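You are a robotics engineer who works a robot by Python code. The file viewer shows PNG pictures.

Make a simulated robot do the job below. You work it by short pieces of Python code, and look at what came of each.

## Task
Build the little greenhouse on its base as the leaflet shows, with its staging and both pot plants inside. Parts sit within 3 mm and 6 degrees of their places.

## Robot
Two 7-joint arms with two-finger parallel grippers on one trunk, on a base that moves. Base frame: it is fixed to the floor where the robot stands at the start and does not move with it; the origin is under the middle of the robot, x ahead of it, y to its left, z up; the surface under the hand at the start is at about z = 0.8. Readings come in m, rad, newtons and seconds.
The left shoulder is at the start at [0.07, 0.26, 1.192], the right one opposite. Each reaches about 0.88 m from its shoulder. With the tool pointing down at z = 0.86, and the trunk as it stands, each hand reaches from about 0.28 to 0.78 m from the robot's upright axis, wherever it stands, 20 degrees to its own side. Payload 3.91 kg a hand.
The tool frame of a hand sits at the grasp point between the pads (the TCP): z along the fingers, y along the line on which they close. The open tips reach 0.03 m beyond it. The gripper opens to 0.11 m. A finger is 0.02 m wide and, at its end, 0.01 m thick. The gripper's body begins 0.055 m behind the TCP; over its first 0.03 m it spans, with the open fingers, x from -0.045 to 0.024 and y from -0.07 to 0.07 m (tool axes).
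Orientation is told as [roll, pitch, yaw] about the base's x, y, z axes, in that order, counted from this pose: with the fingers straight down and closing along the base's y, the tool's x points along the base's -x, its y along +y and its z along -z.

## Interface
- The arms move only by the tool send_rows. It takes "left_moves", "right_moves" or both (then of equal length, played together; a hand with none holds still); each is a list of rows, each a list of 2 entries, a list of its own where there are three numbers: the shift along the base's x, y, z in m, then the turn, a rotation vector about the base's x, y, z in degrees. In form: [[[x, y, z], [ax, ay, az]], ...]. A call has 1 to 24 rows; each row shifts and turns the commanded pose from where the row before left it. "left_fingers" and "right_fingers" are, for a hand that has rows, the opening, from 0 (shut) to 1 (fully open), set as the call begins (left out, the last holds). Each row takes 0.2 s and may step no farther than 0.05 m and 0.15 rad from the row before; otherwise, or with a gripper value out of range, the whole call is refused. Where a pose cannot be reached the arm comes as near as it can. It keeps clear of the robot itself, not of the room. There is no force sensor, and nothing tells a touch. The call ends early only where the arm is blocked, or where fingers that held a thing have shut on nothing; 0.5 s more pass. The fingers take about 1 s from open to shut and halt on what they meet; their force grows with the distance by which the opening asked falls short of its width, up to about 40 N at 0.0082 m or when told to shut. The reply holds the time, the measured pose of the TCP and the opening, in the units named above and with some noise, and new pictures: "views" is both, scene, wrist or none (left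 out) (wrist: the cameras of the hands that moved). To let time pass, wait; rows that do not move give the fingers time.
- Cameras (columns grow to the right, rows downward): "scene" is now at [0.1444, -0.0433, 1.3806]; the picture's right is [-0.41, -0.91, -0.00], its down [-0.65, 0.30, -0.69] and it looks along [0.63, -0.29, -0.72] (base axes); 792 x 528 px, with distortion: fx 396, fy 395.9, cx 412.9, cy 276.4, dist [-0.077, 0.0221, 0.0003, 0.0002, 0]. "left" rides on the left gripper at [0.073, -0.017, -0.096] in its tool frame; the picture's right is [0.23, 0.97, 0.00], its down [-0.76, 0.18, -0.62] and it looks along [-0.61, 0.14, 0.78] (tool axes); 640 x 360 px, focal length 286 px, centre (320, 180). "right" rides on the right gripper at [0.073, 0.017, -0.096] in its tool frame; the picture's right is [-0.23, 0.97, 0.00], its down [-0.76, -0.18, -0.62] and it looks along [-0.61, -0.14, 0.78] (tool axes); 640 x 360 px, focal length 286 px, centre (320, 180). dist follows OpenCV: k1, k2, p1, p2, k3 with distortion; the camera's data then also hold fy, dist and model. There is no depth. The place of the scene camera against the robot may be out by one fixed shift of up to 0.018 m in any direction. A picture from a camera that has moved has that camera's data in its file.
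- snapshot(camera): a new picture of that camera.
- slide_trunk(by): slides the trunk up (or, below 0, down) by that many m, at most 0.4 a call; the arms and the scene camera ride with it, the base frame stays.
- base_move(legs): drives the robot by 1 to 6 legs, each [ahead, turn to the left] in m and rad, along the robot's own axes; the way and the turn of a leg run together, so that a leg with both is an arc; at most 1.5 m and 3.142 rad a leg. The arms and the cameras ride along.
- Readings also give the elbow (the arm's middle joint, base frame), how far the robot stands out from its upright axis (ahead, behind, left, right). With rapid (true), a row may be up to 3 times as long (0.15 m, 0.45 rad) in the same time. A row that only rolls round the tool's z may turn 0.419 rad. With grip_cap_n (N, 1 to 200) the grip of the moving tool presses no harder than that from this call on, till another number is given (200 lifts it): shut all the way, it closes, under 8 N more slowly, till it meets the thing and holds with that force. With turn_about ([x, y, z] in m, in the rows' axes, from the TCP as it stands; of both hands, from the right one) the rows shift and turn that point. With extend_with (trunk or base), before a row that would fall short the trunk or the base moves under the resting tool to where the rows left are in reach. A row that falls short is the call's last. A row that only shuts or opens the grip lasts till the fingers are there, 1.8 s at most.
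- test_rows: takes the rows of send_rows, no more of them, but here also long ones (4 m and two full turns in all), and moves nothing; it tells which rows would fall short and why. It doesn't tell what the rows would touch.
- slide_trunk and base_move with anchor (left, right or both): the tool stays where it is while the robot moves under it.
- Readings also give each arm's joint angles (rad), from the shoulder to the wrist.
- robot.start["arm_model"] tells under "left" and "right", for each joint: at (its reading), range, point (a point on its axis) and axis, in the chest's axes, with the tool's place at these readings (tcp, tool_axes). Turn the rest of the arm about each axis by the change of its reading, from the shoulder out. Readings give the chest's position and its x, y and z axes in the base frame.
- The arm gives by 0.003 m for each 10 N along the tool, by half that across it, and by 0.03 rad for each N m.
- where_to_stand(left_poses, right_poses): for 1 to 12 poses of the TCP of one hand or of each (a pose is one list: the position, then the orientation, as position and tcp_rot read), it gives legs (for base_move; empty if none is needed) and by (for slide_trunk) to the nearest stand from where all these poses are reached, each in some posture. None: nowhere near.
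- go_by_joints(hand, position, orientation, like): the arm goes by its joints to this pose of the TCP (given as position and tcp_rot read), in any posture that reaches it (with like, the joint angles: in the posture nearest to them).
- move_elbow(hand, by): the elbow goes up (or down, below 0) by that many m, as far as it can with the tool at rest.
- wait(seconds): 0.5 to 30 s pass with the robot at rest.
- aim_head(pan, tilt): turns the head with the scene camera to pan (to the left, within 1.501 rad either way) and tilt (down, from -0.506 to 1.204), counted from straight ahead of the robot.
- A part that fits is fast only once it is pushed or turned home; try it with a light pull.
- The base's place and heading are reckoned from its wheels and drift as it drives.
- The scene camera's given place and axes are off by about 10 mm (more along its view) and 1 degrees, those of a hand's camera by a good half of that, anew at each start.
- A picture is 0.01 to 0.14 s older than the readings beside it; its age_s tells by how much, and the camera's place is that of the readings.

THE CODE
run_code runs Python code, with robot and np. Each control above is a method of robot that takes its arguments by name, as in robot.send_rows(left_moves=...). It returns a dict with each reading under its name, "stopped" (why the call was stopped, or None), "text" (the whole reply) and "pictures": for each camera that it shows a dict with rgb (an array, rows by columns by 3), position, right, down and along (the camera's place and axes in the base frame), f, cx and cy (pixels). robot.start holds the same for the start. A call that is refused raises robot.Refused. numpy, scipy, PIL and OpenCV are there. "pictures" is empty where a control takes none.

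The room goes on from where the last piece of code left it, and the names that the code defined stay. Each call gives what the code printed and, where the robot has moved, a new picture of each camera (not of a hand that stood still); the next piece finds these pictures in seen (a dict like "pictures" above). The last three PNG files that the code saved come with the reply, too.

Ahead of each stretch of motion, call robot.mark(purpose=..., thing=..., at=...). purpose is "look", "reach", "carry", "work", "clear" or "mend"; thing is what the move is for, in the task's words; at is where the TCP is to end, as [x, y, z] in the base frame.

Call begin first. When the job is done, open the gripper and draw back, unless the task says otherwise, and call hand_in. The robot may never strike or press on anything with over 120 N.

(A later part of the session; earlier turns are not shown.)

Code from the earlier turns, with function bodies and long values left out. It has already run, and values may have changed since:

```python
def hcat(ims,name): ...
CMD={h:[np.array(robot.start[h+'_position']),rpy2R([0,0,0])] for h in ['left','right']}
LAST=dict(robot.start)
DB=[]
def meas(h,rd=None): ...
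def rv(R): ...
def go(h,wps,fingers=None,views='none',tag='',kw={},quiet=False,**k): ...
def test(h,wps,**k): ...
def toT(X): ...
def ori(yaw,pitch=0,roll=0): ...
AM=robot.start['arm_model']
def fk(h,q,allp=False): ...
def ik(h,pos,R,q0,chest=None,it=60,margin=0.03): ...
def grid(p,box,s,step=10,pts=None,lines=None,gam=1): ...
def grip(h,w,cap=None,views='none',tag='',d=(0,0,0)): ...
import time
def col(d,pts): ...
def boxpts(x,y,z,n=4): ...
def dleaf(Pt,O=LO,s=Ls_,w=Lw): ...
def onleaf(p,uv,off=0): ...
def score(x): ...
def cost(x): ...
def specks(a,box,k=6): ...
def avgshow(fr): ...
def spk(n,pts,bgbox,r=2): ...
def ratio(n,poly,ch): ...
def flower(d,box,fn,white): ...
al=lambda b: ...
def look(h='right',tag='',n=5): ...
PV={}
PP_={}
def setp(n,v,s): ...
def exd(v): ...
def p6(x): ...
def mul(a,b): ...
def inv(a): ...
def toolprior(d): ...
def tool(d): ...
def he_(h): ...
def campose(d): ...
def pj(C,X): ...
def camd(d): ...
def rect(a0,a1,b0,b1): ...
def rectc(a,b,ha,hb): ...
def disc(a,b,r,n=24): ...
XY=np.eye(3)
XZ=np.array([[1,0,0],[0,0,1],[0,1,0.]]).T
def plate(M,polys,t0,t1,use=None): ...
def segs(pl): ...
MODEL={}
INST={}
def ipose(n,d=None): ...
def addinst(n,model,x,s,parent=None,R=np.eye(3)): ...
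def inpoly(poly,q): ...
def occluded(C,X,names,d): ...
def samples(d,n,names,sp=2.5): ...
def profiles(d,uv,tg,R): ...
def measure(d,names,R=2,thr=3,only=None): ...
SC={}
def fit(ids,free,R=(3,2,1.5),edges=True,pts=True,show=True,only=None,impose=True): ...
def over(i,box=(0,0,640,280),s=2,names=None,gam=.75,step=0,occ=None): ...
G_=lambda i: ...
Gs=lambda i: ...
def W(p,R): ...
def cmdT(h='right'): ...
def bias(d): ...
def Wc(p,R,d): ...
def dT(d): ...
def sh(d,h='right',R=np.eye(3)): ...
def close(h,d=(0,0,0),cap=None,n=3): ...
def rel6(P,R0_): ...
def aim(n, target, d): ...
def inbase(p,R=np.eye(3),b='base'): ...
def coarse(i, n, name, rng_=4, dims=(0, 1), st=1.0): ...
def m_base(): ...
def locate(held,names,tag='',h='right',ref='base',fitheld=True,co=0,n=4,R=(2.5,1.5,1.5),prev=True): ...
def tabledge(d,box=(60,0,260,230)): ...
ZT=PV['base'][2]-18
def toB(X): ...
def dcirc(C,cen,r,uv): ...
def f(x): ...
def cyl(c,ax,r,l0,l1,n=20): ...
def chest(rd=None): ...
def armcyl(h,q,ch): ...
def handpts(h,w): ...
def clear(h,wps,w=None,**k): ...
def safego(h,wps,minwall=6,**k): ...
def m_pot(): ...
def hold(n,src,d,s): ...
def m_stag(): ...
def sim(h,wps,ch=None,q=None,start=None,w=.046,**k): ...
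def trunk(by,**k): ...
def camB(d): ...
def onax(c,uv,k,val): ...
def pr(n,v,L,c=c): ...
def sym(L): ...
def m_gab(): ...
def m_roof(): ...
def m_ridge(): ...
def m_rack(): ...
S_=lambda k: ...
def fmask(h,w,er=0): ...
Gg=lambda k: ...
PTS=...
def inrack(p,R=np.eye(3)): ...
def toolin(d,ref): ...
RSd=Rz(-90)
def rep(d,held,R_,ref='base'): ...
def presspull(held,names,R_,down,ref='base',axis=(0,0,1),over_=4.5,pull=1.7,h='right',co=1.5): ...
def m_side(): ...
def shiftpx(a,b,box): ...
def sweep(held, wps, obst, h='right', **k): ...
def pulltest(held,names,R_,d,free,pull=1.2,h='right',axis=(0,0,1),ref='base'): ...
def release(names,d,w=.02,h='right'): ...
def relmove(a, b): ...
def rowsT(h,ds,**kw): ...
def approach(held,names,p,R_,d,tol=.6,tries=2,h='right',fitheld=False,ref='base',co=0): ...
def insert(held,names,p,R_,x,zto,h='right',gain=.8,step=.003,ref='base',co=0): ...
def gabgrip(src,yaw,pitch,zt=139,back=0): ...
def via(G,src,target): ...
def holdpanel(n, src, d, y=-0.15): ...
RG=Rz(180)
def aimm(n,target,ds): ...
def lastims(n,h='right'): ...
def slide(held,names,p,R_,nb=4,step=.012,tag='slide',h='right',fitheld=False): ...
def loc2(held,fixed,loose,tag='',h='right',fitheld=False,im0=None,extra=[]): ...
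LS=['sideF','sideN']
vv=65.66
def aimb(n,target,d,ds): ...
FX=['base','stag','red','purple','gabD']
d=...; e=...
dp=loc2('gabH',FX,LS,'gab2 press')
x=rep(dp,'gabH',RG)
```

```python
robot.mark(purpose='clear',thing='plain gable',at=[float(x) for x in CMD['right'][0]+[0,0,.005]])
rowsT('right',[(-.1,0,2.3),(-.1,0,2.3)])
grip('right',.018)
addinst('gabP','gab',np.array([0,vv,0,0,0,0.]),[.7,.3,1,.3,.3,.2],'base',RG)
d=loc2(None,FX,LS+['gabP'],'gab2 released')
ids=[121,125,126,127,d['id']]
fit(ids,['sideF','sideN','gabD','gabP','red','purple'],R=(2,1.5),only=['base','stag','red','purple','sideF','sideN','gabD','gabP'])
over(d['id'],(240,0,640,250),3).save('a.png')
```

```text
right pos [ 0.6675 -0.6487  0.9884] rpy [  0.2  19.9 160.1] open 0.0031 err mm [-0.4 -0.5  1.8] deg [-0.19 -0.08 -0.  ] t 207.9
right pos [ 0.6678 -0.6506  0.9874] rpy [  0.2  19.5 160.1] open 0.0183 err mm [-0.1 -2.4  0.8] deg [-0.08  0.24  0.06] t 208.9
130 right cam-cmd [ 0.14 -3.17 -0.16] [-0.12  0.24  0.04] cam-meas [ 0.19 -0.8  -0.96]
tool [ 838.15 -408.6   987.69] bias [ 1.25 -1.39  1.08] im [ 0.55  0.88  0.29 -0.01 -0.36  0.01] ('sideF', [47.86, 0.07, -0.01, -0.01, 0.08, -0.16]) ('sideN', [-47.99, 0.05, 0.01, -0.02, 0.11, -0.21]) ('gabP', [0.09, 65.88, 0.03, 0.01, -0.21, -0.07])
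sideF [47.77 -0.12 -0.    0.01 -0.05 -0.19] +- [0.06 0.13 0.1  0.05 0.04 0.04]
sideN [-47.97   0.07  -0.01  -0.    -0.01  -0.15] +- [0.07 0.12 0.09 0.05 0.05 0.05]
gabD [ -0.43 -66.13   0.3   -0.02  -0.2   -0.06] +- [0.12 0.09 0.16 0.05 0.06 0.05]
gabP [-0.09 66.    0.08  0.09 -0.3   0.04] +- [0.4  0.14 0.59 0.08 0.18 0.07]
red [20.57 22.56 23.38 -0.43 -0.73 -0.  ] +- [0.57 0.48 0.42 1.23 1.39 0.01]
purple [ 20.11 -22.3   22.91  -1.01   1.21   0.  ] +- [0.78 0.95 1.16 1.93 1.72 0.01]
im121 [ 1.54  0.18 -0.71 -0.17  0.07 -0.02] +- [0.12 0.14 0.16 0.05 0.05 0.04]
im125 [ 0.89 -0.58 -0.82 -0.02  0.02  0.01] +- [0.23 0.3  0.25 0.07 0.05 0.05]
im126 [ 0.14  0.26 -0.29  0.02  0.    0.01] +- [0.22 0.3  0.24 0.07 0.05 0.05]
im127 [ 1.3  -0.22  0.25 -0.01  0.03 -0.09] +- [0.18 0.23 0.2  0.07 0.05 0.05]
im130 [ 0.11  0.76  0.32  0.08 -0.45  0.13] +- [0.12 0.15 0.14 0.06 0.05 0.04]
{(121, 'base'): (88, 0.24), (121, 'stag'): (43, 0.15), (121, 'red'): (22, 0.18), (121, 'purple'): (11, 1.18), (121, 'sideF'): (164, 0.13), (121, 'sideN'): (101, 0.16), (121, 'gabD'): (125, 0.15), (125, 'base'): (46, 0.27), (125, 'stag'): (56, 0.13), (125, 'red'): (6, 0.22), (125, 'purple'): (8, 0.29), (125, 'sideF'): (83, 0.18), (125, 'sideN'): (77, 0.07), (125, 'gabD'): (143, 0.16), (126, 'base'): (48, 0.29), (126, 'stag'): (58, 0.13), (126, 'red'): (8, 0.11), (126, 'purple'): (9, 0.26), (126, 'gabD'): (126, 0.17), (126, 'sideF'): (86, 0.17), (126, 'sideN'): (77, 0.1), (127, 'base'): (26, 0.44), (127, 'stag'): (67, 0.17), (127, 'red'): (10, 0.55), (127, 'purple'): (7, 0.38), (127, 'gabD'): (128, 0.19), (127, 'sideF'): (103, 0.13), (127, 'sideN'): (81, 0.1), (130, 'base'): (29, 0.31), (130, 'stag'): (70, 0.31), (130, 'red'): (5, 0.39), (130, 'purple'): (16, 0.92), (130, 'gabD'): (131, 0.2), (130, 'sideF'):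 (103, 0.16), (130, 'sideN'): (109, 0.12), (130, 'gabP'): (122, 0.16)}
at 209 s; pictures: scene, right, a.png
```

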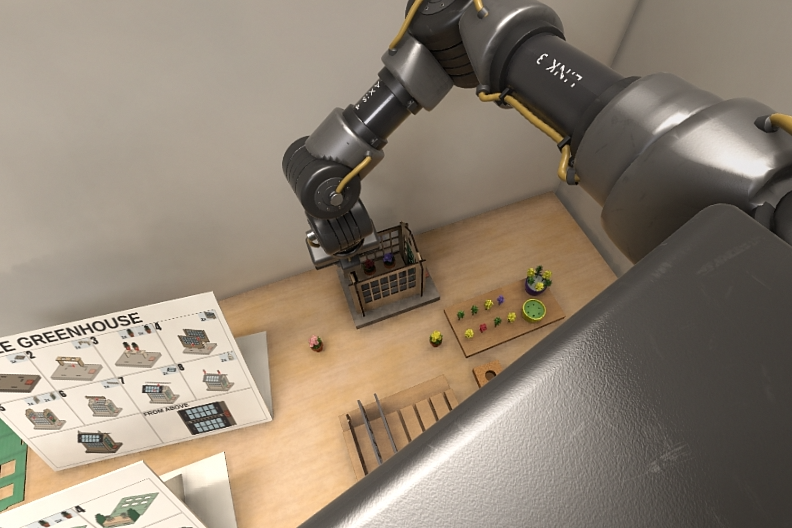

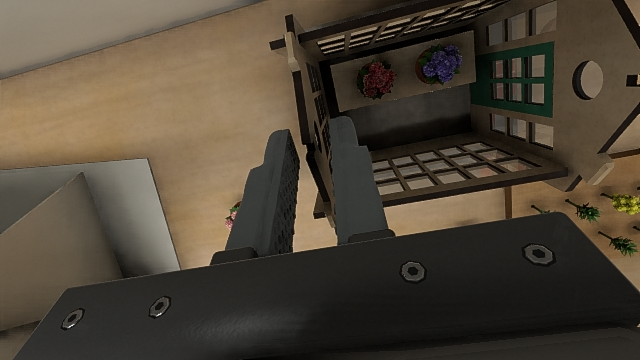

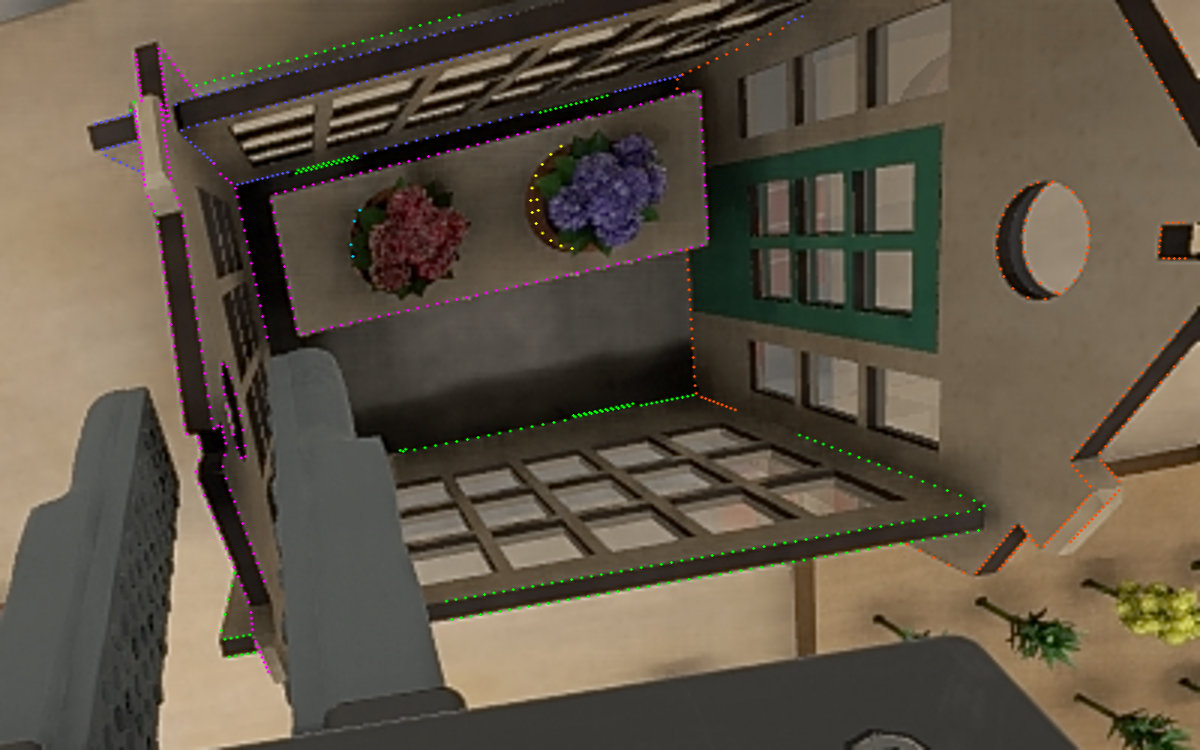

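```python
PV['red']=np.array([20.11,21.9,24.3,-.6,-.27,0]);PV['purple']=np.array([19.85,-22.52,24.21,0.01,-.09,0]);PV['gside'][2]=66.0
q=np.array(LAST['right_joint angles']);t,R,pts,axs=fk('right',q,True)
print(q);print(((pts-t)@R*1000).round(0));print((axs@R).round(2));print(np.linalg.norm(np.diff(pts,axis=0),axis=1).round(3))
ch=chest();print((toT(pts@ch[1].T+ch[0])*1000).round(0),toT(np.array(LAST['right_elbow'])))
t,R,pts,axs=fk('right',np.zeros(7),True);print(pts.round(3),axs.round(2),t.round(3),R.round(2))
```

```text
[ 1.517  0.278 -2.183  1.782 -1.021 -0.513  0.173]
[[-257.  130. -547.]
 [-239.  200. -541.]
 [-134.  202. -497.]
 [ 104.  183. -379.]
 [  37.   -7. -258.]
 [  -0.   -0. -190.]
 [  -0.   -0. -135.]]
[[ 0.24  0.97  0.08]
 [-0.38  0.02  0.92]
 [ 0.92  0.02  0.38]
 [ 0.32 -0.59 -0.74]
 [ 0.86 -0.15  0.49]
 [-0.17 -0.99 -0.  ]
 [-0.    0.    1.  ]]
[0.072 0.113 0.267 0.234 0.078 0.055]
[[ 410. -525. 1416.]
 [ 426. -596. 1416.]
 [ 539. -602. 1410.]
 [ 804. -590. 1379.]
 [ 788. -400. 1243.]
 [ 775. -406. 1166.]
 [ 794. -407. 1115.]] [ 0.8029 -0.5912  1.3805]
[[ 0.07  -0.188  0.   ]
 [ 0.07  -0.26   0.   ]
 [ 0.07  -0.26  -0.113]
 [ 0.101 -0.26  -0.378]
 [ 0.07  -0.26  -0.61 ]
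 [ 0.07  -0.26  -0.688]
 [ 0.07  -0.26  -0.743]] [[ 0. -1.  0.]
 [-1.  0. -0.]
 [ 0. -0. -1.]
 [-0. -1.  0.]
 [-1.  0. -0.]
 [-0. -1.  0.]
 [ 0. -0. -1.]] [ 0.07  -0.26  -0.878] [[-1.  0.  0.]
 [ 0.  1. -0.]
 [-0. -0. -1.]]
at 209 s; pictures: none, as the robot has not moved
```

```python
from scipy.spatial import cKDTree
def cloud(n,sp=4):
    o=[]
    for P in MODEL[INST[n][0]]():
        p0=P['polys'][0];g=np.stack(np.meshgrid(*[np.arange(p0[:,k].min(),p0[:,k].max(),sp) for k in(0,1)]),-1).reshape(-1,2);g=g[inpoly(p0,g)]
        e=np.vstack([np.linspace(a,b,int(np.linalg.norm(b-a)/(sp*.75))+2) for a,b in zip(p0,np.roll(p0,-1,0))]);g=np.vstack([g,e])
        o+=[np.c_[g,np.full(len(g),t)]@P['M'].T for t in P['t']]
    return np.vstack(o)
def wcloud(n,I=None,sp=4): I=I or ipose(n);return cloud(n,sp)@I[1].T+I[0]
th=np.radians(35);APX=PV['ggab'][1]+PV['ggab'][0]*np.tan(th)
def rooftarget(side,end,lift=0,ds=0,dv=0,du=-.5):
    # panel +x (the gripped end) points to house end `end`
    dn=np.array([side*np.cos(th),0,-np.sin(th)]);n=np.array([side*np.sin(th),0,np.cos(th)]);xp=np.array([0,end,0.]);R=np.c_[xp,np.cross(-dn,xp),-dn]
    return inbase(np.array([du,dv,APX])+dn*(48.83+ds)+n*(2+lift),R)
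def roofgrip(al,cam,zc,xc=70.5,back=0):
    a=np.radians(al);z=np.array([-np.sin(a),0,-np.cos(a)]);up=np.array([-np.cos(a),0,np.sin(a)]);x=cam*up;tip=np.array([xc,0,zc])-9.65*up
    return (tip-(29.5+back)*z,np.c_[x,np.cross(z,x),z])
def seg(a,b,r,n=6): return [np.vstack(cyl(a,(b-a)/np.linalg.norm(b-a),r,0,np.linalg.norm(b-a)))]
def robotpts(h,q,ch,w=.014):
    t,R,pts,axs=fk(h,q,True);P=pts@ch[1].T+ch[0];t=ch[1]@t+ch[0];R=ch[1]@R
    fa=[a+(b-a)*s_+r_*np.array(o) for a,b,r_ in((P[3],P[4],.042),(P[2],P[3],.055)) for s_ in np.linspace(.15,.85,5) for o in np.vstack([np.eye(3),-np.eye(3)])]
    return toT(np.vstack([handpts(h,w)@R.T+t]+armcyl(h,q,ch)+[np.array(fa)]))*1000
NF=2*27+2*64
RIDGE=inbase([-.5,0,143],RSd)
house=np.vstack([wcloud(n) for n in('base','sideF','sideN','gabD','gabP')]+[wcloud('ridge0',RIDGE)])
others=np.vstack([wcloud('yellow'),wcloud('pink'),boxpts((660,760),(-820,-577),(802,885),12)])
KH=cKDTree(np.vstack([house,others]))
def clr(h,q,ch,skip=NF):
    P=robotpts(h,q,ch);return np.array([112-toB(P)[:,0].max(),P[:,1].min()+1010,1000*dleaf(P/1000),P[:,2].min()-ZT,KH.query(P[skip:])[0].min()]).round(0)
rgR=np.array(AM['right']['range']);rng=np.random.default_rng(0)
def sols(P,ch,n=24,h='right'):
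    o=[]
    for k in range(n):
        q0=np.array([rng.uniform(.3,2.3),rng.uniform(0,1.2),rng.uniform(-2.4,.3),rng.uniform(.8,2.3),rng.uniform(-1,1),rng.uniform(-1.5,1.5),rng.uniform(-2.8,2.8)])
        q,e=ik(h,*W(*P),q0,ch,it=30,margin=.08)
        if e<5e-4:o.append((np.minimum(q-rgR[:,0],rgR[:,1]-q).min(),q,clr(h,q,ch)))
    o.sort(key=lambda a:-min(a[0]*150,a[2][:2].min()*1.,50)-a[0]);return o
ch=chest();t0=time.time()
def show(tag,P,ch=ch):
    o=sols(P,ch);print(tag,len(o),*((round(o[0][0],2),o[0][1].round(2),o[0][2]) if o else ()))
for cam in(1,-1):
    for al in(25,55,62):
        show('pick roof1 al%d cam%d'%(al,cam),mul(ipose('roof1'),roofgrip(al,cam,3 if al<40 else 22)))
    for al in(55,62):
        for end in(-1,1):show('near end%d al%d cam%d'%(end,al,cam),mul(rooftarget(-1,end),roofgrip(al,cam,22)))
    for end in(-1,1):show('far end%d al25 cam%d'%(end,cam),mul(rooftarget(1,end),roofgrip(25,cam,3)))
print(time.time()-t0)
```

```text
pick roof1 al25 cam1 11 0.12 [ 1.32 -0.02 -2.44  1.57 -0.59  0.17 -2.88] [136. 401. 121.  40.  88.]
pick roof1 al55 cam1 7 0.2 [ 1.03 -0.05 -2.09  0.83 -1.27  0.79  2.66] [109. 403.  84.  51.  24.]
pick roof1 al62 cam1 6 0.12 [ 1.05 -0.16 -2.44  0.72 -1.02  1.2   2.75] [118. 417.  91.  50.   4.]
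near end-1 al55 cam1 22 0.32 [ 1.14  0.78 -2.25  1.01  0.22  1.34 -1.26] [-13. 154. 360. 135.  57.]
near end1 al55 cam1 0
near end-1 al62 cam1 21 0.7 [ 0.99  0.8  -1.77  0.94 -0.72  1.31 -2.  ] [ -5. 161. 360. 129.  62.]
near end1 al62 cam1 0
far end-1 al25 cam1 8 0.65 [-0.14  0.25  0.26  1.87 -0.69 -0.58  2.27] [ 56. 246. 329. 136.  25.]
far end1 al25 cam1 6 0.12 [ 0.84  0.25 -1.62  1.5   0.01 -1.89  0.24] [ 56. 355.  83. 136.  26.]
pick roof1 al25 cam-1 11 0.43 [ 1.1   0.13 -2.    1.51 -1.03  0.    0.03] [136. 376. 121.  40.  42.]
pick roof1 al55 cam-1 13 0.33 [ 1.07 -0.04 -2.18  0.91 -1.13  0.85 -0.37] [114. 402.  95.  51.  19.]
pick roof1 al62 cam-1 18 0.12 [ 1.04 -0.17 -2.44  0.68 -1.07  1.21 -0.44] [118. 419.  87.  31.   6.]
near end-1 al55 cam-1 12 0.25 [ 1.12  0.76 -2.32  0.96  0.52  1.34  2.11] [ -8. 158. 360. 135.  57.]
near end1 al55 cam-1 0
near end-1 al62 cam-1 15 0.4 [ 1.04  0.82 -2.17  1.01  0.45  1.31  2.04] [  9. 141. 360. 129.  62.]
near end1 al62 cam-1 0
far end-1 al25 cam-1 21 0.64 [-0.14  0.27  0.23  1.87 -0.66 -0.57 -0.86] [ 56. 238. 363. 136.  25.]
far end1 al25 cam-1 5 0.12 [ 0.83  0.25 -1.58  1.5  -0.1  -1.89 -2.84] [ 56. 355.  72. 136.  26.]
2.693824529647827
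at 209 s; pictures: none, as the robot has not moved
```

```python
def ridgegrip(back=0,pitch=0,xg=22,zt=15.5):
    I=ipose('ridge0');R=I[1]@ori(180,pitch);tip=I[1]@np.array([xg,0,zt+back])+I[0];return (tip-29.5*R[:,2],R)
b0=DB[49];G=ridgegrip();G1=ridgegrip(28);G2=ridgegrip(95)
w1=[sh((0,0,42)),Wc(np.array([760,-365,1035.]),ori(179,-12),b0),Wc(G2[0]+[35,0,0],G2[1],b0),Wc(*G1,b0)]
print(sim('right',w1+[W(*G)],w=.016));sweep(None,w1,['sideN','gabP','roof1','roof2','ridge0'],blend=.03)
robot.mark(purpose='reach',thing='ridge',at=[float(x) for x in W(*G)[0]])
safego('right',w1,fingers=.015,blend=.03)
RKs=['ridge0','rack','roof1','roof2']
d=locate(None,['roof1','roof2','rack','ridge0'],'ridge pre',co=3,prev=False)
over(d['id'],(0,0,640,280),2).save('a.png')
```

```text
(array([ 61.76, 347.08,   0.24,  -0.02]), array([ 1.08, -0.16, -2.25,  1.69, -1.03, -0.55,  0.54]))
sideN min 36 at 0% [36 54 55 64 77 99 99 99 99 99 99]
gabP min 6 at 0% [ 6 16 38 56 74 98 99 99 99 99 99]
roof1 min 5 at 100% [99 99 99 99 99 99 74 44 25 10  5]
roof2 min 36 at 100% [99 99 99 99 99 99 76 53 45 39 36]
ridge0 min 15 at 100% [99 99 99 99 99 99 99 94 72 43 15]
clear: wall 62 (end 182) leaflet 129 rightwall 347 table 45 ikerr 0.0 q [ 1.13 -0.17 -2.22  1.78 -1.09 -0.55  0.64]
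12 every row is in reach
right pos [ 0.4215 -0.4676  0.8792] rpy [ -0.4   0.2 160.7] open 0.0152 err mm [-3.2 -4.7  1.6] deg [0.1  0.01 0.04] t 212.2
q [1.098, -0.138, -2.182, 1.791, -1.138, -0.578, 0.621] chest z 1.4183
131 right cam-cmd [-3.03 -5.41  1.2 ] [0.04 0.02 0.1 ] cam-meas [ 0.17 -0.72 -0.42]
tool [ 547.98 -312.51  880.18] bias [-0.06 -5.41  2.61] im [ 1.52  0.05  0.98 -0.03 -0.1   0.03]
at 212 s; pictures: scene, right, a.png
```

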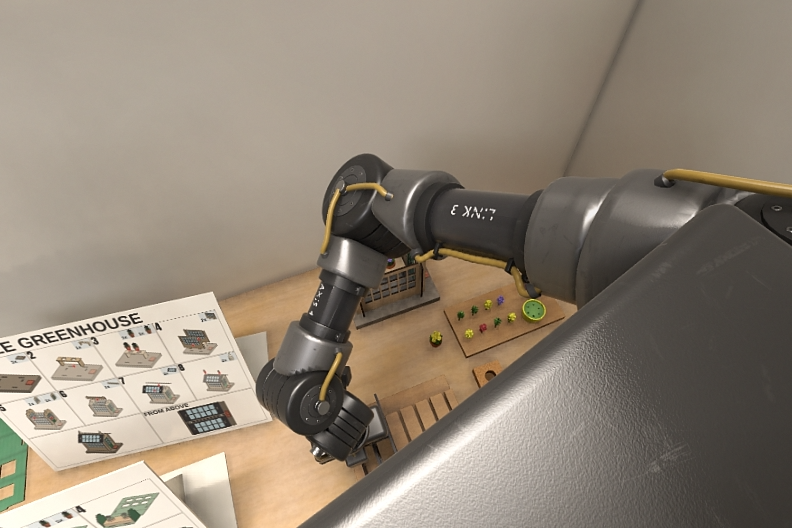

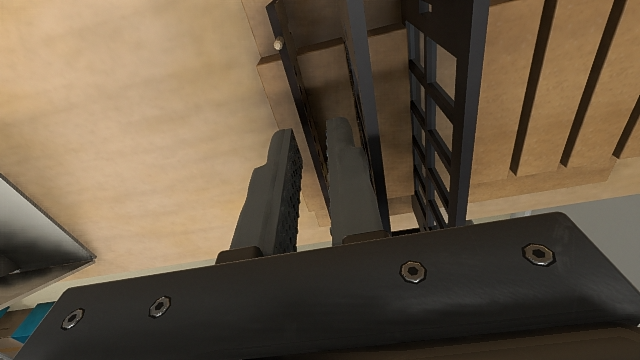

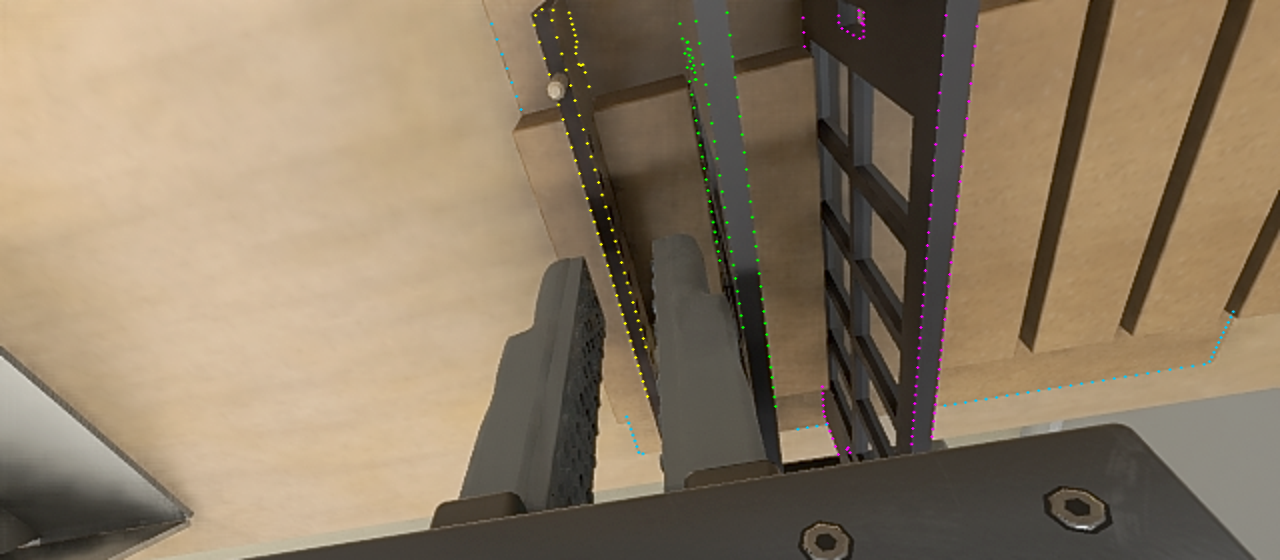

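```python
print(LAST['text']);print(shiftpx(d,seen['right'],(440,20,560,180)))
test('right',[sh((0,5,0)),sh((0,5,-28))]);test('right',[sh((0,20,-28))]);test('right',[sh((0,50,-28))]);
ch=chest();q=np.array(LAST['right_joint angles']);t,R,pts,axs=fk('right',q,True);print(pts.round(3))
```

```text
t: 212.2
left_position: [0.5502, -0.0243, 1.3501]
left_tcp_rot: [-0.002, 0.0, -2.898]
left_opening: 0.0117
left_joint angles: [2.925, 1.059, -2.552, 2.281, -1.464, 0.586, -0.284]
left_elbow: [0.3612, 0.1327, 1.6102]
right_position: [0.4215, -0.4676, 0.8792]
right_tcp_rot: [-0.007, 0.003, 2.804]
right_opening: 0.0152
right_joint angles: [1.098, -0.138, -2.182, 1.791, -1.138, -0.578, 0.621]
right_elbow: [0.5463, -0.6521, 1.2334]
right joints allow a turn about the tool's z of: [2.443, -3.84]
trunk travel left (down, up): [-0.928, 0.012]
robot x, y, heading: [0.1722, -0.4311, -0.091]
stands out: [0.473, 0.284, 0.663, 0.324]
chest position: [0.1723, -0.4338, 1.4183]
chest axes: [[0.9958, -0.0915, -0.0001], [0.0915, 0.9958, 0.0], [0.0001, -0.0001, 1.0]]
head pan, tilt: [-0.621, 1.052]
(0.0, 0.0, 1.0)
1 every row is in reach
1 every row is in reach
2 every row is in reach
[[ 0.07  -0.188  0.   ]
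 [ 0.07  -0.26   0.   ]
 [ 0.17  -0.244 -0.051]
 [ 0.392 -0.183 -0.185]
 [ 0.29   0.003 -0.283]
 [ 0.251 -0.012 -0.348]
 [ 0.251 -0.011 -0.403]]
at 212 s; pictures: scene
```

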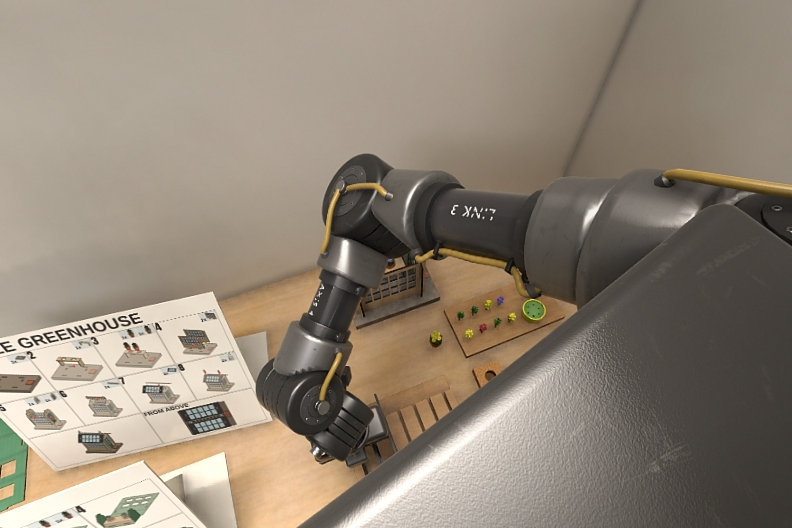

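```python
rowsT('right',[(0,.5,-3),(0,.5,-4),(0,0,-2)])
d=locate(None,['roof1','roof2','rack','ridge0'],'ridge pre2',co=3,prev=False);print(toolin(d,'ridge0'),LAST['right_joint angles'])
```

```text
right pos [ 0.4242 -0.4644  0.8705] rpy [ -0.4   0.2 160.8] open 0.0152 err mm [-0.8 -2.4  1.9] deg [0.1  0.01 0.15] t 213.1
132 right cam-cmd [-0.44 -3.42  0.23] [0.14 0.07 0.12] cam-meas [ 0.38 -0.97 -1.7 ]
tool [ 548.17 -309.29  871.2 ] bias [ 0.12 -3.2   2.63] im [ 0.14 -0.62  0.7  -0.05 -0.28  0.02]
(array([20.84, -1.79, 66.9 ]), array([  -0.32,    0.47, -179.78])) [1.084, -0.138, -2.187, 1.752, -1.115, -0.576, 0.585]
at 213 s; pictures: scene, right
```

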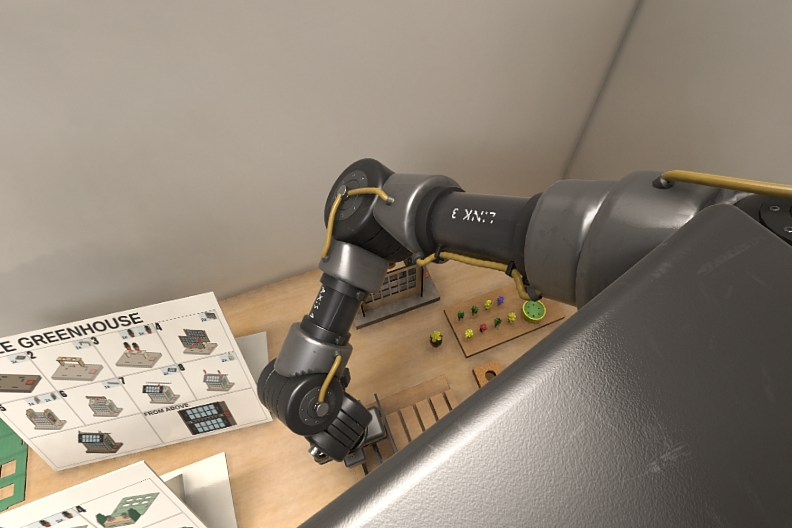

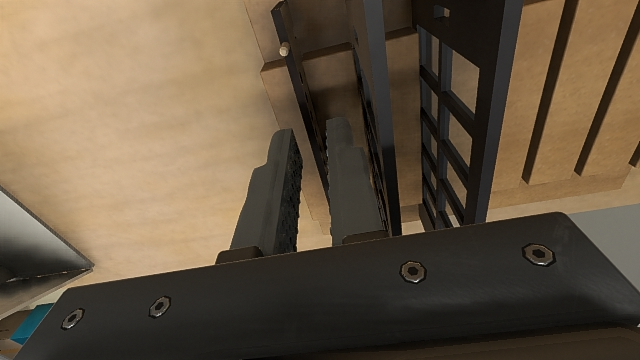

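```python
for p_ in(0,-8,8,15):
    print(p_,*sim('right',[Wc(*ridgegrip(0,p_),d)]))
q=np.array(LAST['right_joint angles']);t,R,pts,axs=fk('right',q,True);J=np.r_[np.cross(axs,t-pts).T,axs.T];nv=np.linalg.svd(J)[2][-1];nv*=np.sign(nv[1]);print(nv.round(2),((fk('right',q+.1*nv,True)[2][3]-pts[3])*1000).round(1))
for k in(131,132):
    x_=DB[k];q=np.array(x_['rd']['right_joint angles']);t,R,pts,axs=fk('right',q,True);J=np.r_[np.cross(axs,t-pts).T,axs.T];c=chest(x_['rd'])
    p,Rm=meas('right',x_['rd']);e=np.r_[c[1].T@(p-x_['cmd']['right'][0]),c[1].T@rv(Rm@x_['cmd']['right'][1].T)];print((e*1000).round(1),'joint2 col',(J[:,1]).round(2))
print(sorted([(x_['rd']['right_joint angles'][1],x_['id']) for x_ in DB])[:8])
```

```text
0 [183.73 487.57   0.26  -0.02] [ 1.04 -0.14 -2.21  1.66 -1.06 -0.57  0.5 ]
-8 [183.73 490.74   0.18  -0.02] [ 1.02 -0.22 -2.26  1.67 -1.17 -0.7   0.67]
8 [175.43 466.59   0.26  -0.02] [ 1.05 -0.08 -2.17  1.62 -0.99 -0.41  0.36]
15 [168.01 452.83   0.26  -0.02] [ 1.05 -0.04 -2.14  1.57 -0.95 -0.26  0.26]
[-0.37  0.29  0.57 -0.07 -0.54 -0.27 -0.28] [ -4.8  -9.6 -11.4]
[-2.8 -5.   1.6  1.8  0.3  0.6] joint2 col [ 0.22 -0.41 -0.11 -0.46 -0.   -0.89]
[-0.6 -2.5  1.9  1.8  0.3  2.6] joint2 col [ 0.22 -0.42 -0.12 -0.47 -0.   -0.88]
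[(-0.188, 49), (-0.14, 63), (-0.138, 131), (-0.138, 132), (-0.127, 36), (-0.126, 35), (-0.122, 50), (-0.122, 51)]
at 213 s; pictures: none, as the robot has not moved
```

```python
fit([48,131,132],['ridge0','gridge'],R=(2,1.5),only=['ridge0','rack','roof1','roof2','gab1','gab2','side1','side2'])
p_,R_=Wc(*ridgegrip(),d);p_=p_+dT((0,-.5,0))
go('right',[(p_,R_)],step=.008)
d=locate(None,['roof1','roof2','rack','ridge0'],'ridge at',co=2,prev=False);print(toolin(d,'ridge0'),LAST['right_joint angles'])
over(d['id'],(220,0,520,250),4).save('a.png')
```

```text
ridge0 [ 1.14 92.32 -0.06  0.07 -0.    0.13] +- [0.75 0.19 0.3  0.45 0.1  0.06]
gridge [77.99 29.21 10.66  9.    1.9 ] +- [0.73 0.9  2.84 1.5  0.2 ]
im48 [-0.1   0.1  -0.64 -0.08 -0.12  0.03] +- [0.24 0.17 0.17 0.05 0.06 0.03]
im131 [ 1.3   0.    0.79 -0.11 -0.14  0.04] +- [0.24 0.03 0.08 0.04 0.06 0.03]
im132 [ 0.85 -0.66  0.64 -0.16 -0.17 -0.  ] +- [0.2  0.03 0.06 0.03 0.05 0.03]
{(48, 'rack'): (53, 0.18), (48, 'ridge0'): (36, 0.17), (48, 'roof1'): (37, 0.22), (48, 'roof2'): (71, 0.28), (48, 'side1'): (94, 0.19), (48, 'side2'): (72, 0.19), (48, 'gab1'): (123, 0.19), (48, 'gab2'): (119, 0.16), (131, 'roof1'): (68, 0.2), (131, 'roof2'): (95, 0.12), (131, 'rack'): (49, 0.11), (131, 'ridge0'): (70, 0.11), (132, 'roof1'): (85, 0.16), (132, 'roof2'): (89, 0.1), (132, 'rack'): (53, 0.12), (132, 'ridge0'): (67, 0.12)}
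right pos [ 0.4277 -0.4639  0.8499] rpy [ -0.2   0.2 160.7] open 0.0153 err mm [ 0.4 -2.5  3.1] deg [ 0.01 -0.3   0.17] t 214.3
133 right cam-cmd [-0.63 -2.2   2.28] [ 0.08 -0.41  0.15] cam-meas [-1.05  0.31 -0.82]
tool [ 551.99 -307.01  850.24] bias [ 1.98 -2.16  3.45] im [ 0.8   0.09  0.34 -0.19 -0.03  0.04]
(array([23.13,  0.6 , 45.88]), array([  -0.02,    0.26, -179.94])) [1.016, -0.112, -2.152, 1.669, -1.11, -0.6, 0.478]
at 214 s; pictures: scene, right, a.png
```

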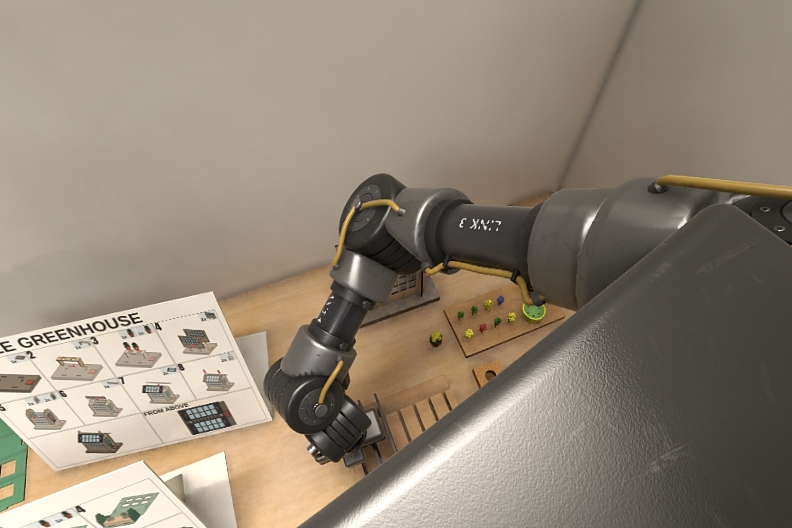

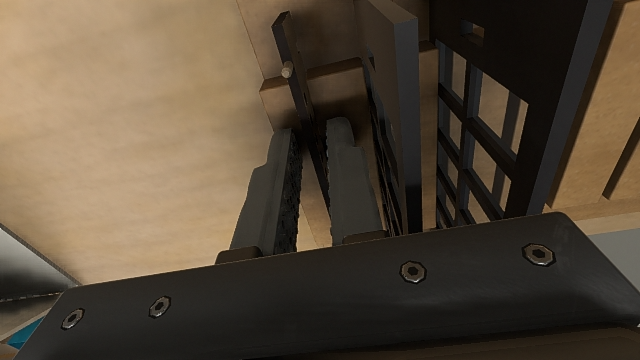

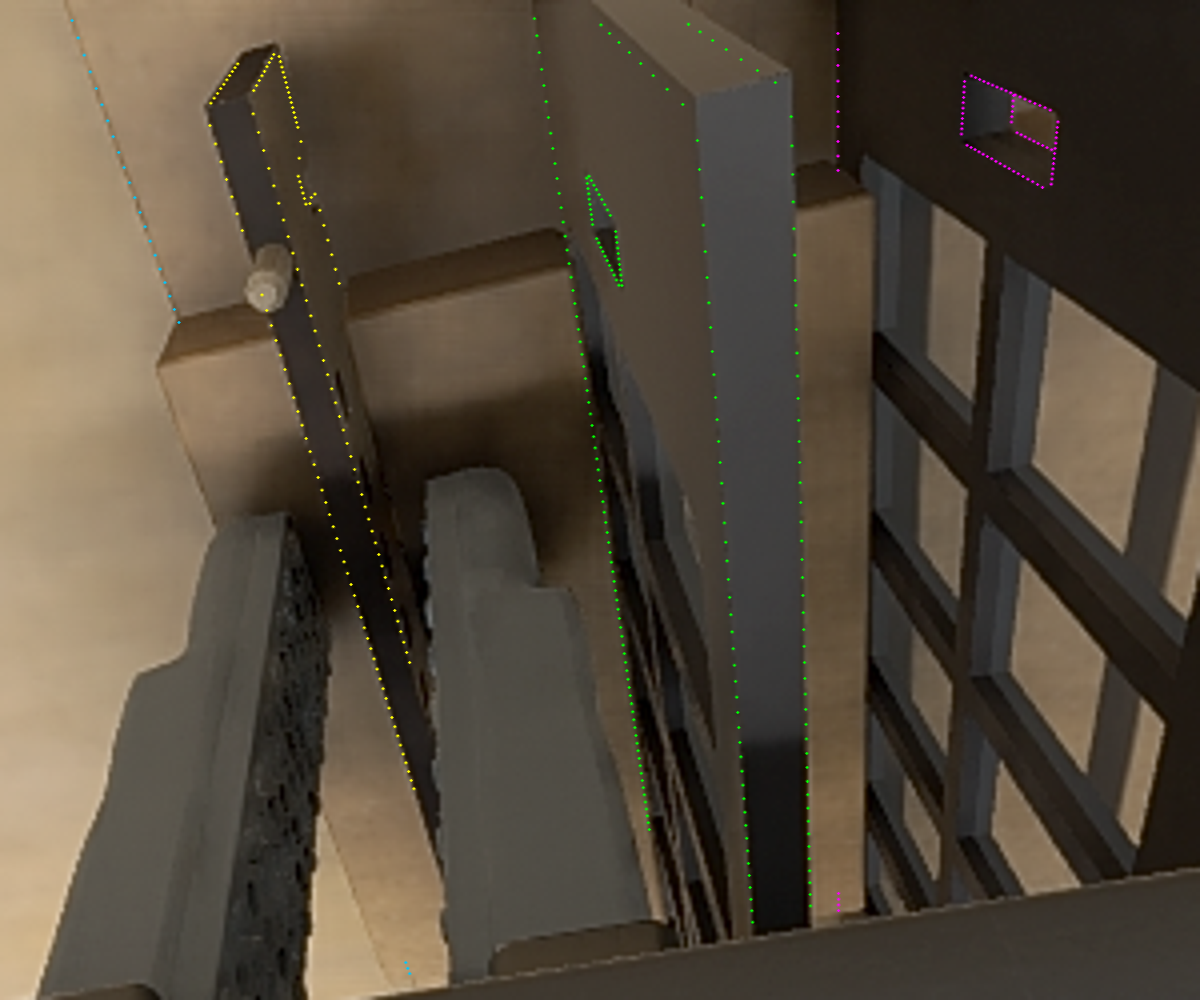

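```python
hcat([grid(DB[k],(255,0,315,90),9,10,gam=.45) for k in (131,132,133)],'a.png')
hcat([grid(DB[133],(370,0,440,50),9,10,gam=.5),grid(DB[48],(245,35,345,95),9,10,gam=.6),grid(DB[48],(245,130,275,175),9,10,gam=.6)],'b.png')
```

```text
at 214 s; pictures: a.png, b.png
```

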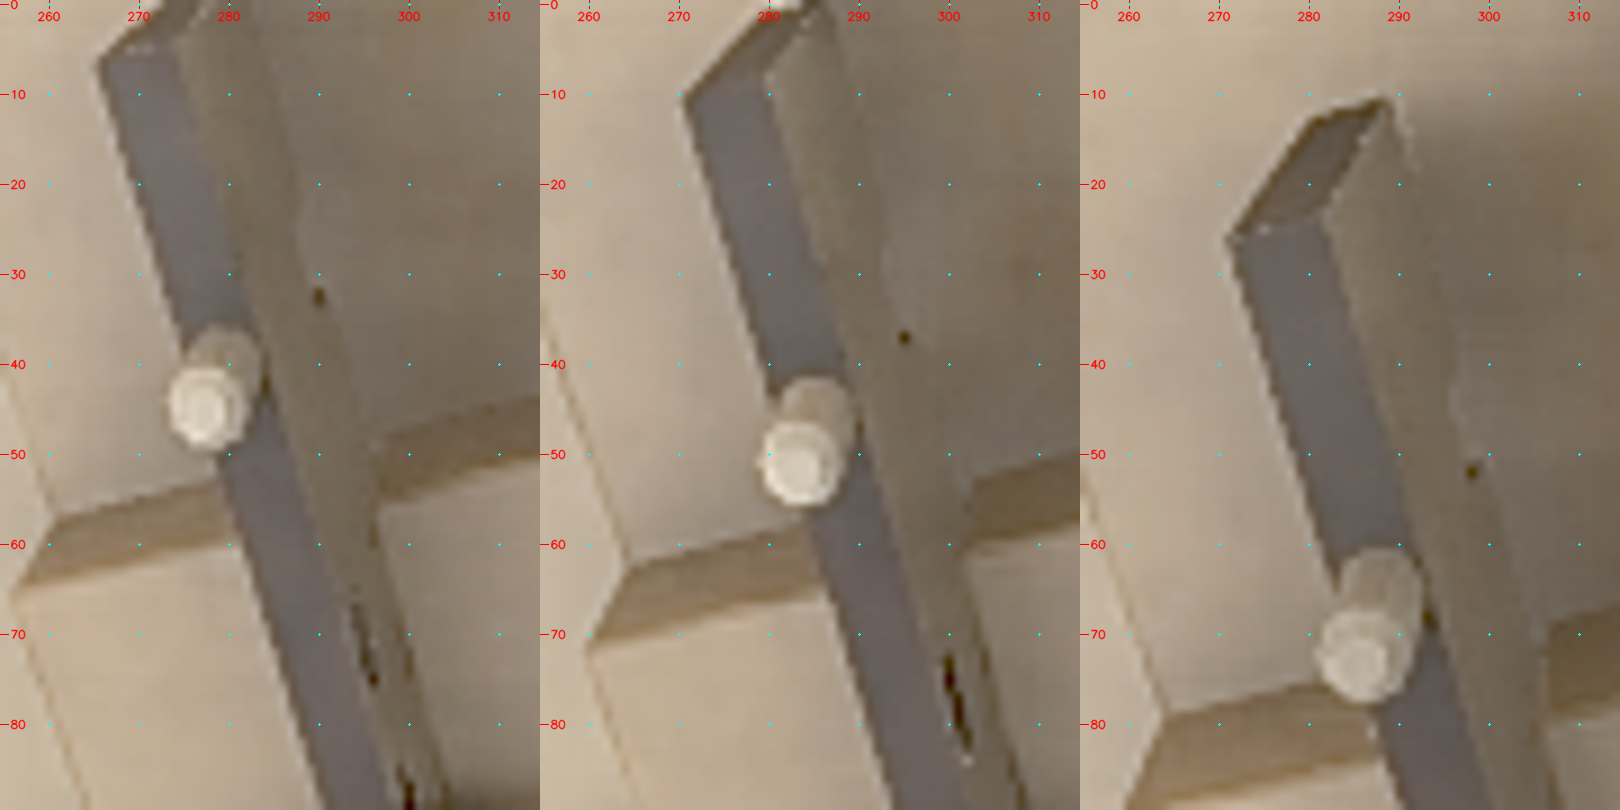

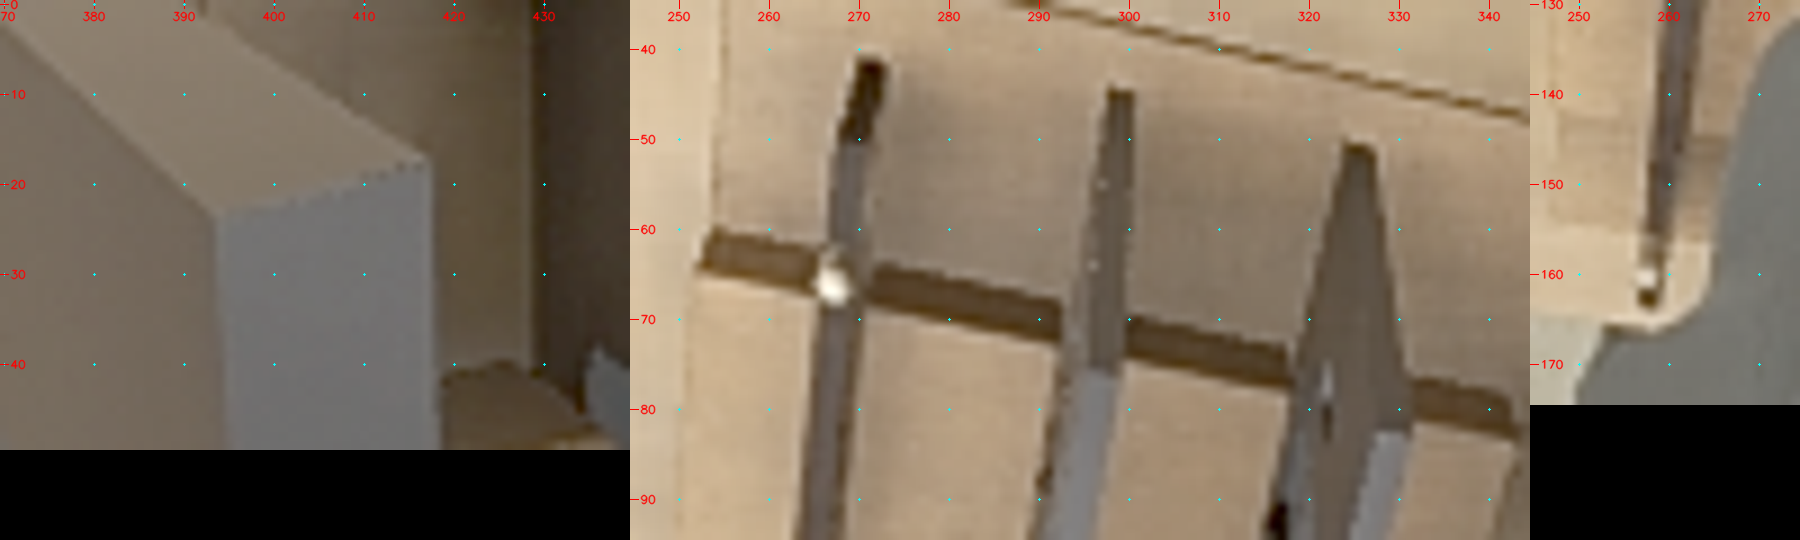

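```python
setp('gpin',np.array([64.]),[5.])
def m_ridge():
    hl,H,sd,ph,r=PV['gridge'];sx=PV['gside'][2];sw=2.2;c=1.2
    return [plate(XZ,[sym([(sx-sw-c,0),(sx-sw,c),(sx-sw,sd),(sx+sw,sd),(sx+sw,c),(sx+sw+c,0),(hl,0),(hl,H)])],-2,2)]+[plate(XY,[disc(j*PV['gpin'][0],0,r,8)],H,H+ph,[()]) for j in(-1,1)]
MODEL['ridge']=m_ridge
rc=lambda e,y,top:(lambda:[e*PV['gridge'][0],y,PV['gridge'][1]*top]);pn=lambda e,top:(lambda:[e*PV['gpin'][0],0,PV['gridge'][1]+top*PV['gridge'][3]]);fc=lambda e,y,top:(lambda:[e*PV['groof'][0],y,PV['groof'][1]*top])
PTS+=[(131,'ridge0',rc(1,2,1),(265.2,6.3),.4),(131,'ridge0',rc(1,-2,1),(273.7,4.2),.4),(131,'ridge0',pn(1,1),(277.4,45.0),.3),(131,'ridge0',pn(1,0),(279.5,40.3),.6),
(132,'ridge0',rc(1,2,1),(270.3,10.3),.4),(132,'ridge0',rc(1,-2,1),(279.2,8.0),.4),(132,'ridge0',pn(1,1),(283.3,51.5),.3),(132,'ridge0',pn(1,0),(285,45.8),.6),
(133,'ridge0',rc(1,2,1),(271,26),.4),(133,'ridge0',rc(1,-2,1),(281.7,23.3),.4),(133,'ridge0',rc(1,2,0),(280.7,12.5),.4),(133,'ridge0',rc(1,-2,0),(288.7,10.4),.4),(133,'ridge0',pn(1,1),(285.7,73.2),.3),(133,'ridge0',pn(1,0),(288,65.3),.6),
(133,'roof1',fc(1,2,1),(393.3,23.5),.4),(133,'roof1',fc(1,-2,1),(417.2,17.2),.4),
(48,'ridge0',rc(1,0,0),(271.3,41),.3),(48,'ridge0',rc(1,0,1),(269.5,50.3),.3),(48,'ridge0',pn(1,1),(267.1,66.8),.3),(48,'ridge0',pn(-1,1),(257.5,160.6),.3),(48,'ridge0',rc(-1,0,1),(257.6,163.6),.3),
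(48,'roof1',fc(1,0,-1),(299,44.5),.3),(48,'roof1',fc(1,0,1),(297.1,75.8),.3),(48,'roof2',fc(1,0,-1),(325.4,50.6),.3),(48,'roof2',fc(1,0,1),(329.5,82.3),.3)]
for n in('ridge0','roof1','roof2'):
    m,s_=PP_[n];m=m.copy();s_=np.array(s_,float);m[0]=0;s_[0]=.25;PP_[n]=(m,s_);PV[n][0]=0
    print(n,PP_[n])
sv={k:SC[k] for k in(109,122)}
ids=[48,49,63,109,110,122,123,131,132,133]
fit(ids,['ridge0','gridge','gpin','roof1','roof2','groof'],edges=False,show=False,impose=[])
fit(ids,['ridge0','gridge','gpin','roof1','roof2','groof'],R=(3,2,1.5),only=['ridge0','rack','roof1','roof2','gab1','gab2'])
over(133,(220,0,520,250),4).save('a.png');print(toolin(d,'ridge0'))
```

```text
ridge0 (array([ 0. , 93.6,  0. ,  0. ,  0. ,  0. ]), array([0.25, 0.6 , 0.3 , 2.  , 0.1 , 0.5 ]))
roof1 (array([ 0. , 62.4, 43. ,  0. ,  0. ,  0. ]), array([0.25, 1.5 , 0.7 , 2.  , 0.1 , 0.5 ]))
roof2 (array([ 0. , 31.2, 43. ,  0. ,  0. ,  0. ]), array([0.25, 1.5 , 0.7 , 2.  , 0.1 , 0.5 ]))
ridge0 [ 0.09 92.27 -0.13  0.18  0.02 -0.05] +- [0.17 0.1  0.28 0.16 0.09 0.04]
gridge [79.24 29.89  9.04  9.19  1.9 ] +- [0.18 0.35 1.42 0.3  0.2 ]
gpin [65.42] +- [0.18]
roof1 [-0.42 61.32 42.92  0.05 -0.07 -0.01] +- [0.09 0.06 0.17 0.04 0.06 0.03]
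roof2 [-0.49 30.46 42.78  0.03 -0.07  0.  ] +- [0.07 0.05 0.15 0.04 0.05 0.03]
groof [82.97 42.87  2.59  8.45  0.03] +- [0.08 0.1  0.04 0.09 0.14]
im48 [-0.5   0.32 -0.46 -0.12 -0.19  0.1 ] +- [0.26 0.22 0.17 0.05 0.06 0.04]
im49 [ 1.01 -0.16  0.11 -0.11  0.09 -0.03] +- [0.08 0.05 0.06 0.03 0.04 0.03]
im63 [ 1.84 -1.39 -0.51 -0.07  0.04 -0.03] +- [0.09 0.04 0.08 0.03 0.05 0.03]
im109 [ 2.14  0.7  -0.18  0.11 -0.11  0.02] +- [0.17 0.07 0.14 0.04 0.05 0.03]
im110 [ 1.41 -0.69 -1.03  0.08 -0.12 -0.04] +- [0.08 0.05 0.1  0.03 0.03 0.02]
im122 [ 1.11  0.14 -1.33  0.14 -0.04 -0.02] +- [0.22 0.09 0.2  0.05 0.06 0.03]
im123 [ 2.83  0.58 -0.12  0.07 -0.02 -0.05] +- [0.14 0.06 0.19 0.05 0.04 0.03]
im131 [ 1.51  0.03 -0.13  0.01  0.15 -0.1 ] +- [0.12 0.07 0.12 0.04 0.06 0.03]
im132 [ 1.15 -0.65 -0.27 -0.03  0.15 -0.19] +- [0.1  0.07 0.12 0.04 0.05 0.03]
im133 [ 0.55  0.15 -0.43 -0.04  0.16 -0.11] +- [0.08 0.07 0.13 0.04 0.05 0.04]
{(48, 'rack'): (53, 0.23), (48, 'ridge0'): (38, 0.14), (48, 'roof1'): (40, 0.25), (48, 'roof2'): (56, 0.19), (48, 'gab1'): (123, 0.16), (48, 'gab2'): (119, 0.16), (49, 'gab1'): (142, 0.11), (49, 'gab2'): (127, 0.14), (49, 'roof1'): (35, 0.06), (49, 'roof2'): (77, 0.11), (49, 'ridge0'): (38, 0.07), (49, 'rack'): (16, 0.22), (63, 'gab1'): (110, 0.21), (63, 'gab2'): (153, 0.11), (63, 'roof1'): (96, 0.05), (63, 'roof2'): (61, 0.11), (63, 'rack'): (4, 0.32), (109, 'gab1'): (79, 0.2), (109, 'gab2'): (95, 0.17), (109, 'rack'): (43, 0.24), (109, 'roof1'): (54, 0.1), (109, 'roof2'): (106, 0.15), (109, 'ridge0'): (30, 0.14), (110, 'gab1'): (123, 0.19), (110, 'gab2'): (124, 0.2), (110, 'rack'): (36, 0.27), (110, 'roof1'): (69, 0.13), (110, 'roof2'): (114, 0.12), (122, 'gab2'): (85, 0.22), (122, 'rack'): (33, 0.16), (122, 'roof1'): (92, 0.11), (122, 'roof2'): (98, 0.12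), (123, 'gab2'): (125, 0.2), (123, 'rack'): (27, 0.17), (123, 'roof1'): (101, 0.12), (123, 'roof2'): (109, 0.11), (131, 'roof1'): (69, 0.23), (131, 'roof2'): (96, 0.12), (131, 'rack'): (55, 0.22), (131, 'ridge0'): (69, 0.11), (132, 'roof1'): (86, 0.21), (132, 'roof2'): (96, 0.1), (132, 'rack'): (54, 0.23), (132, 'ridge0'): (63, 0.11), (133, 'roof1'): (97, 0.17), (133, 'roof2'): (84, 0.07), (133, 'rack'): (20, 0.15), (133, 'ridge0'): (62, 0.11)}
(array([23.91,  0.86, 45.19]), array([  -0.06,    0.08, -179.91]))
at 214 s; pictures: a.png
```

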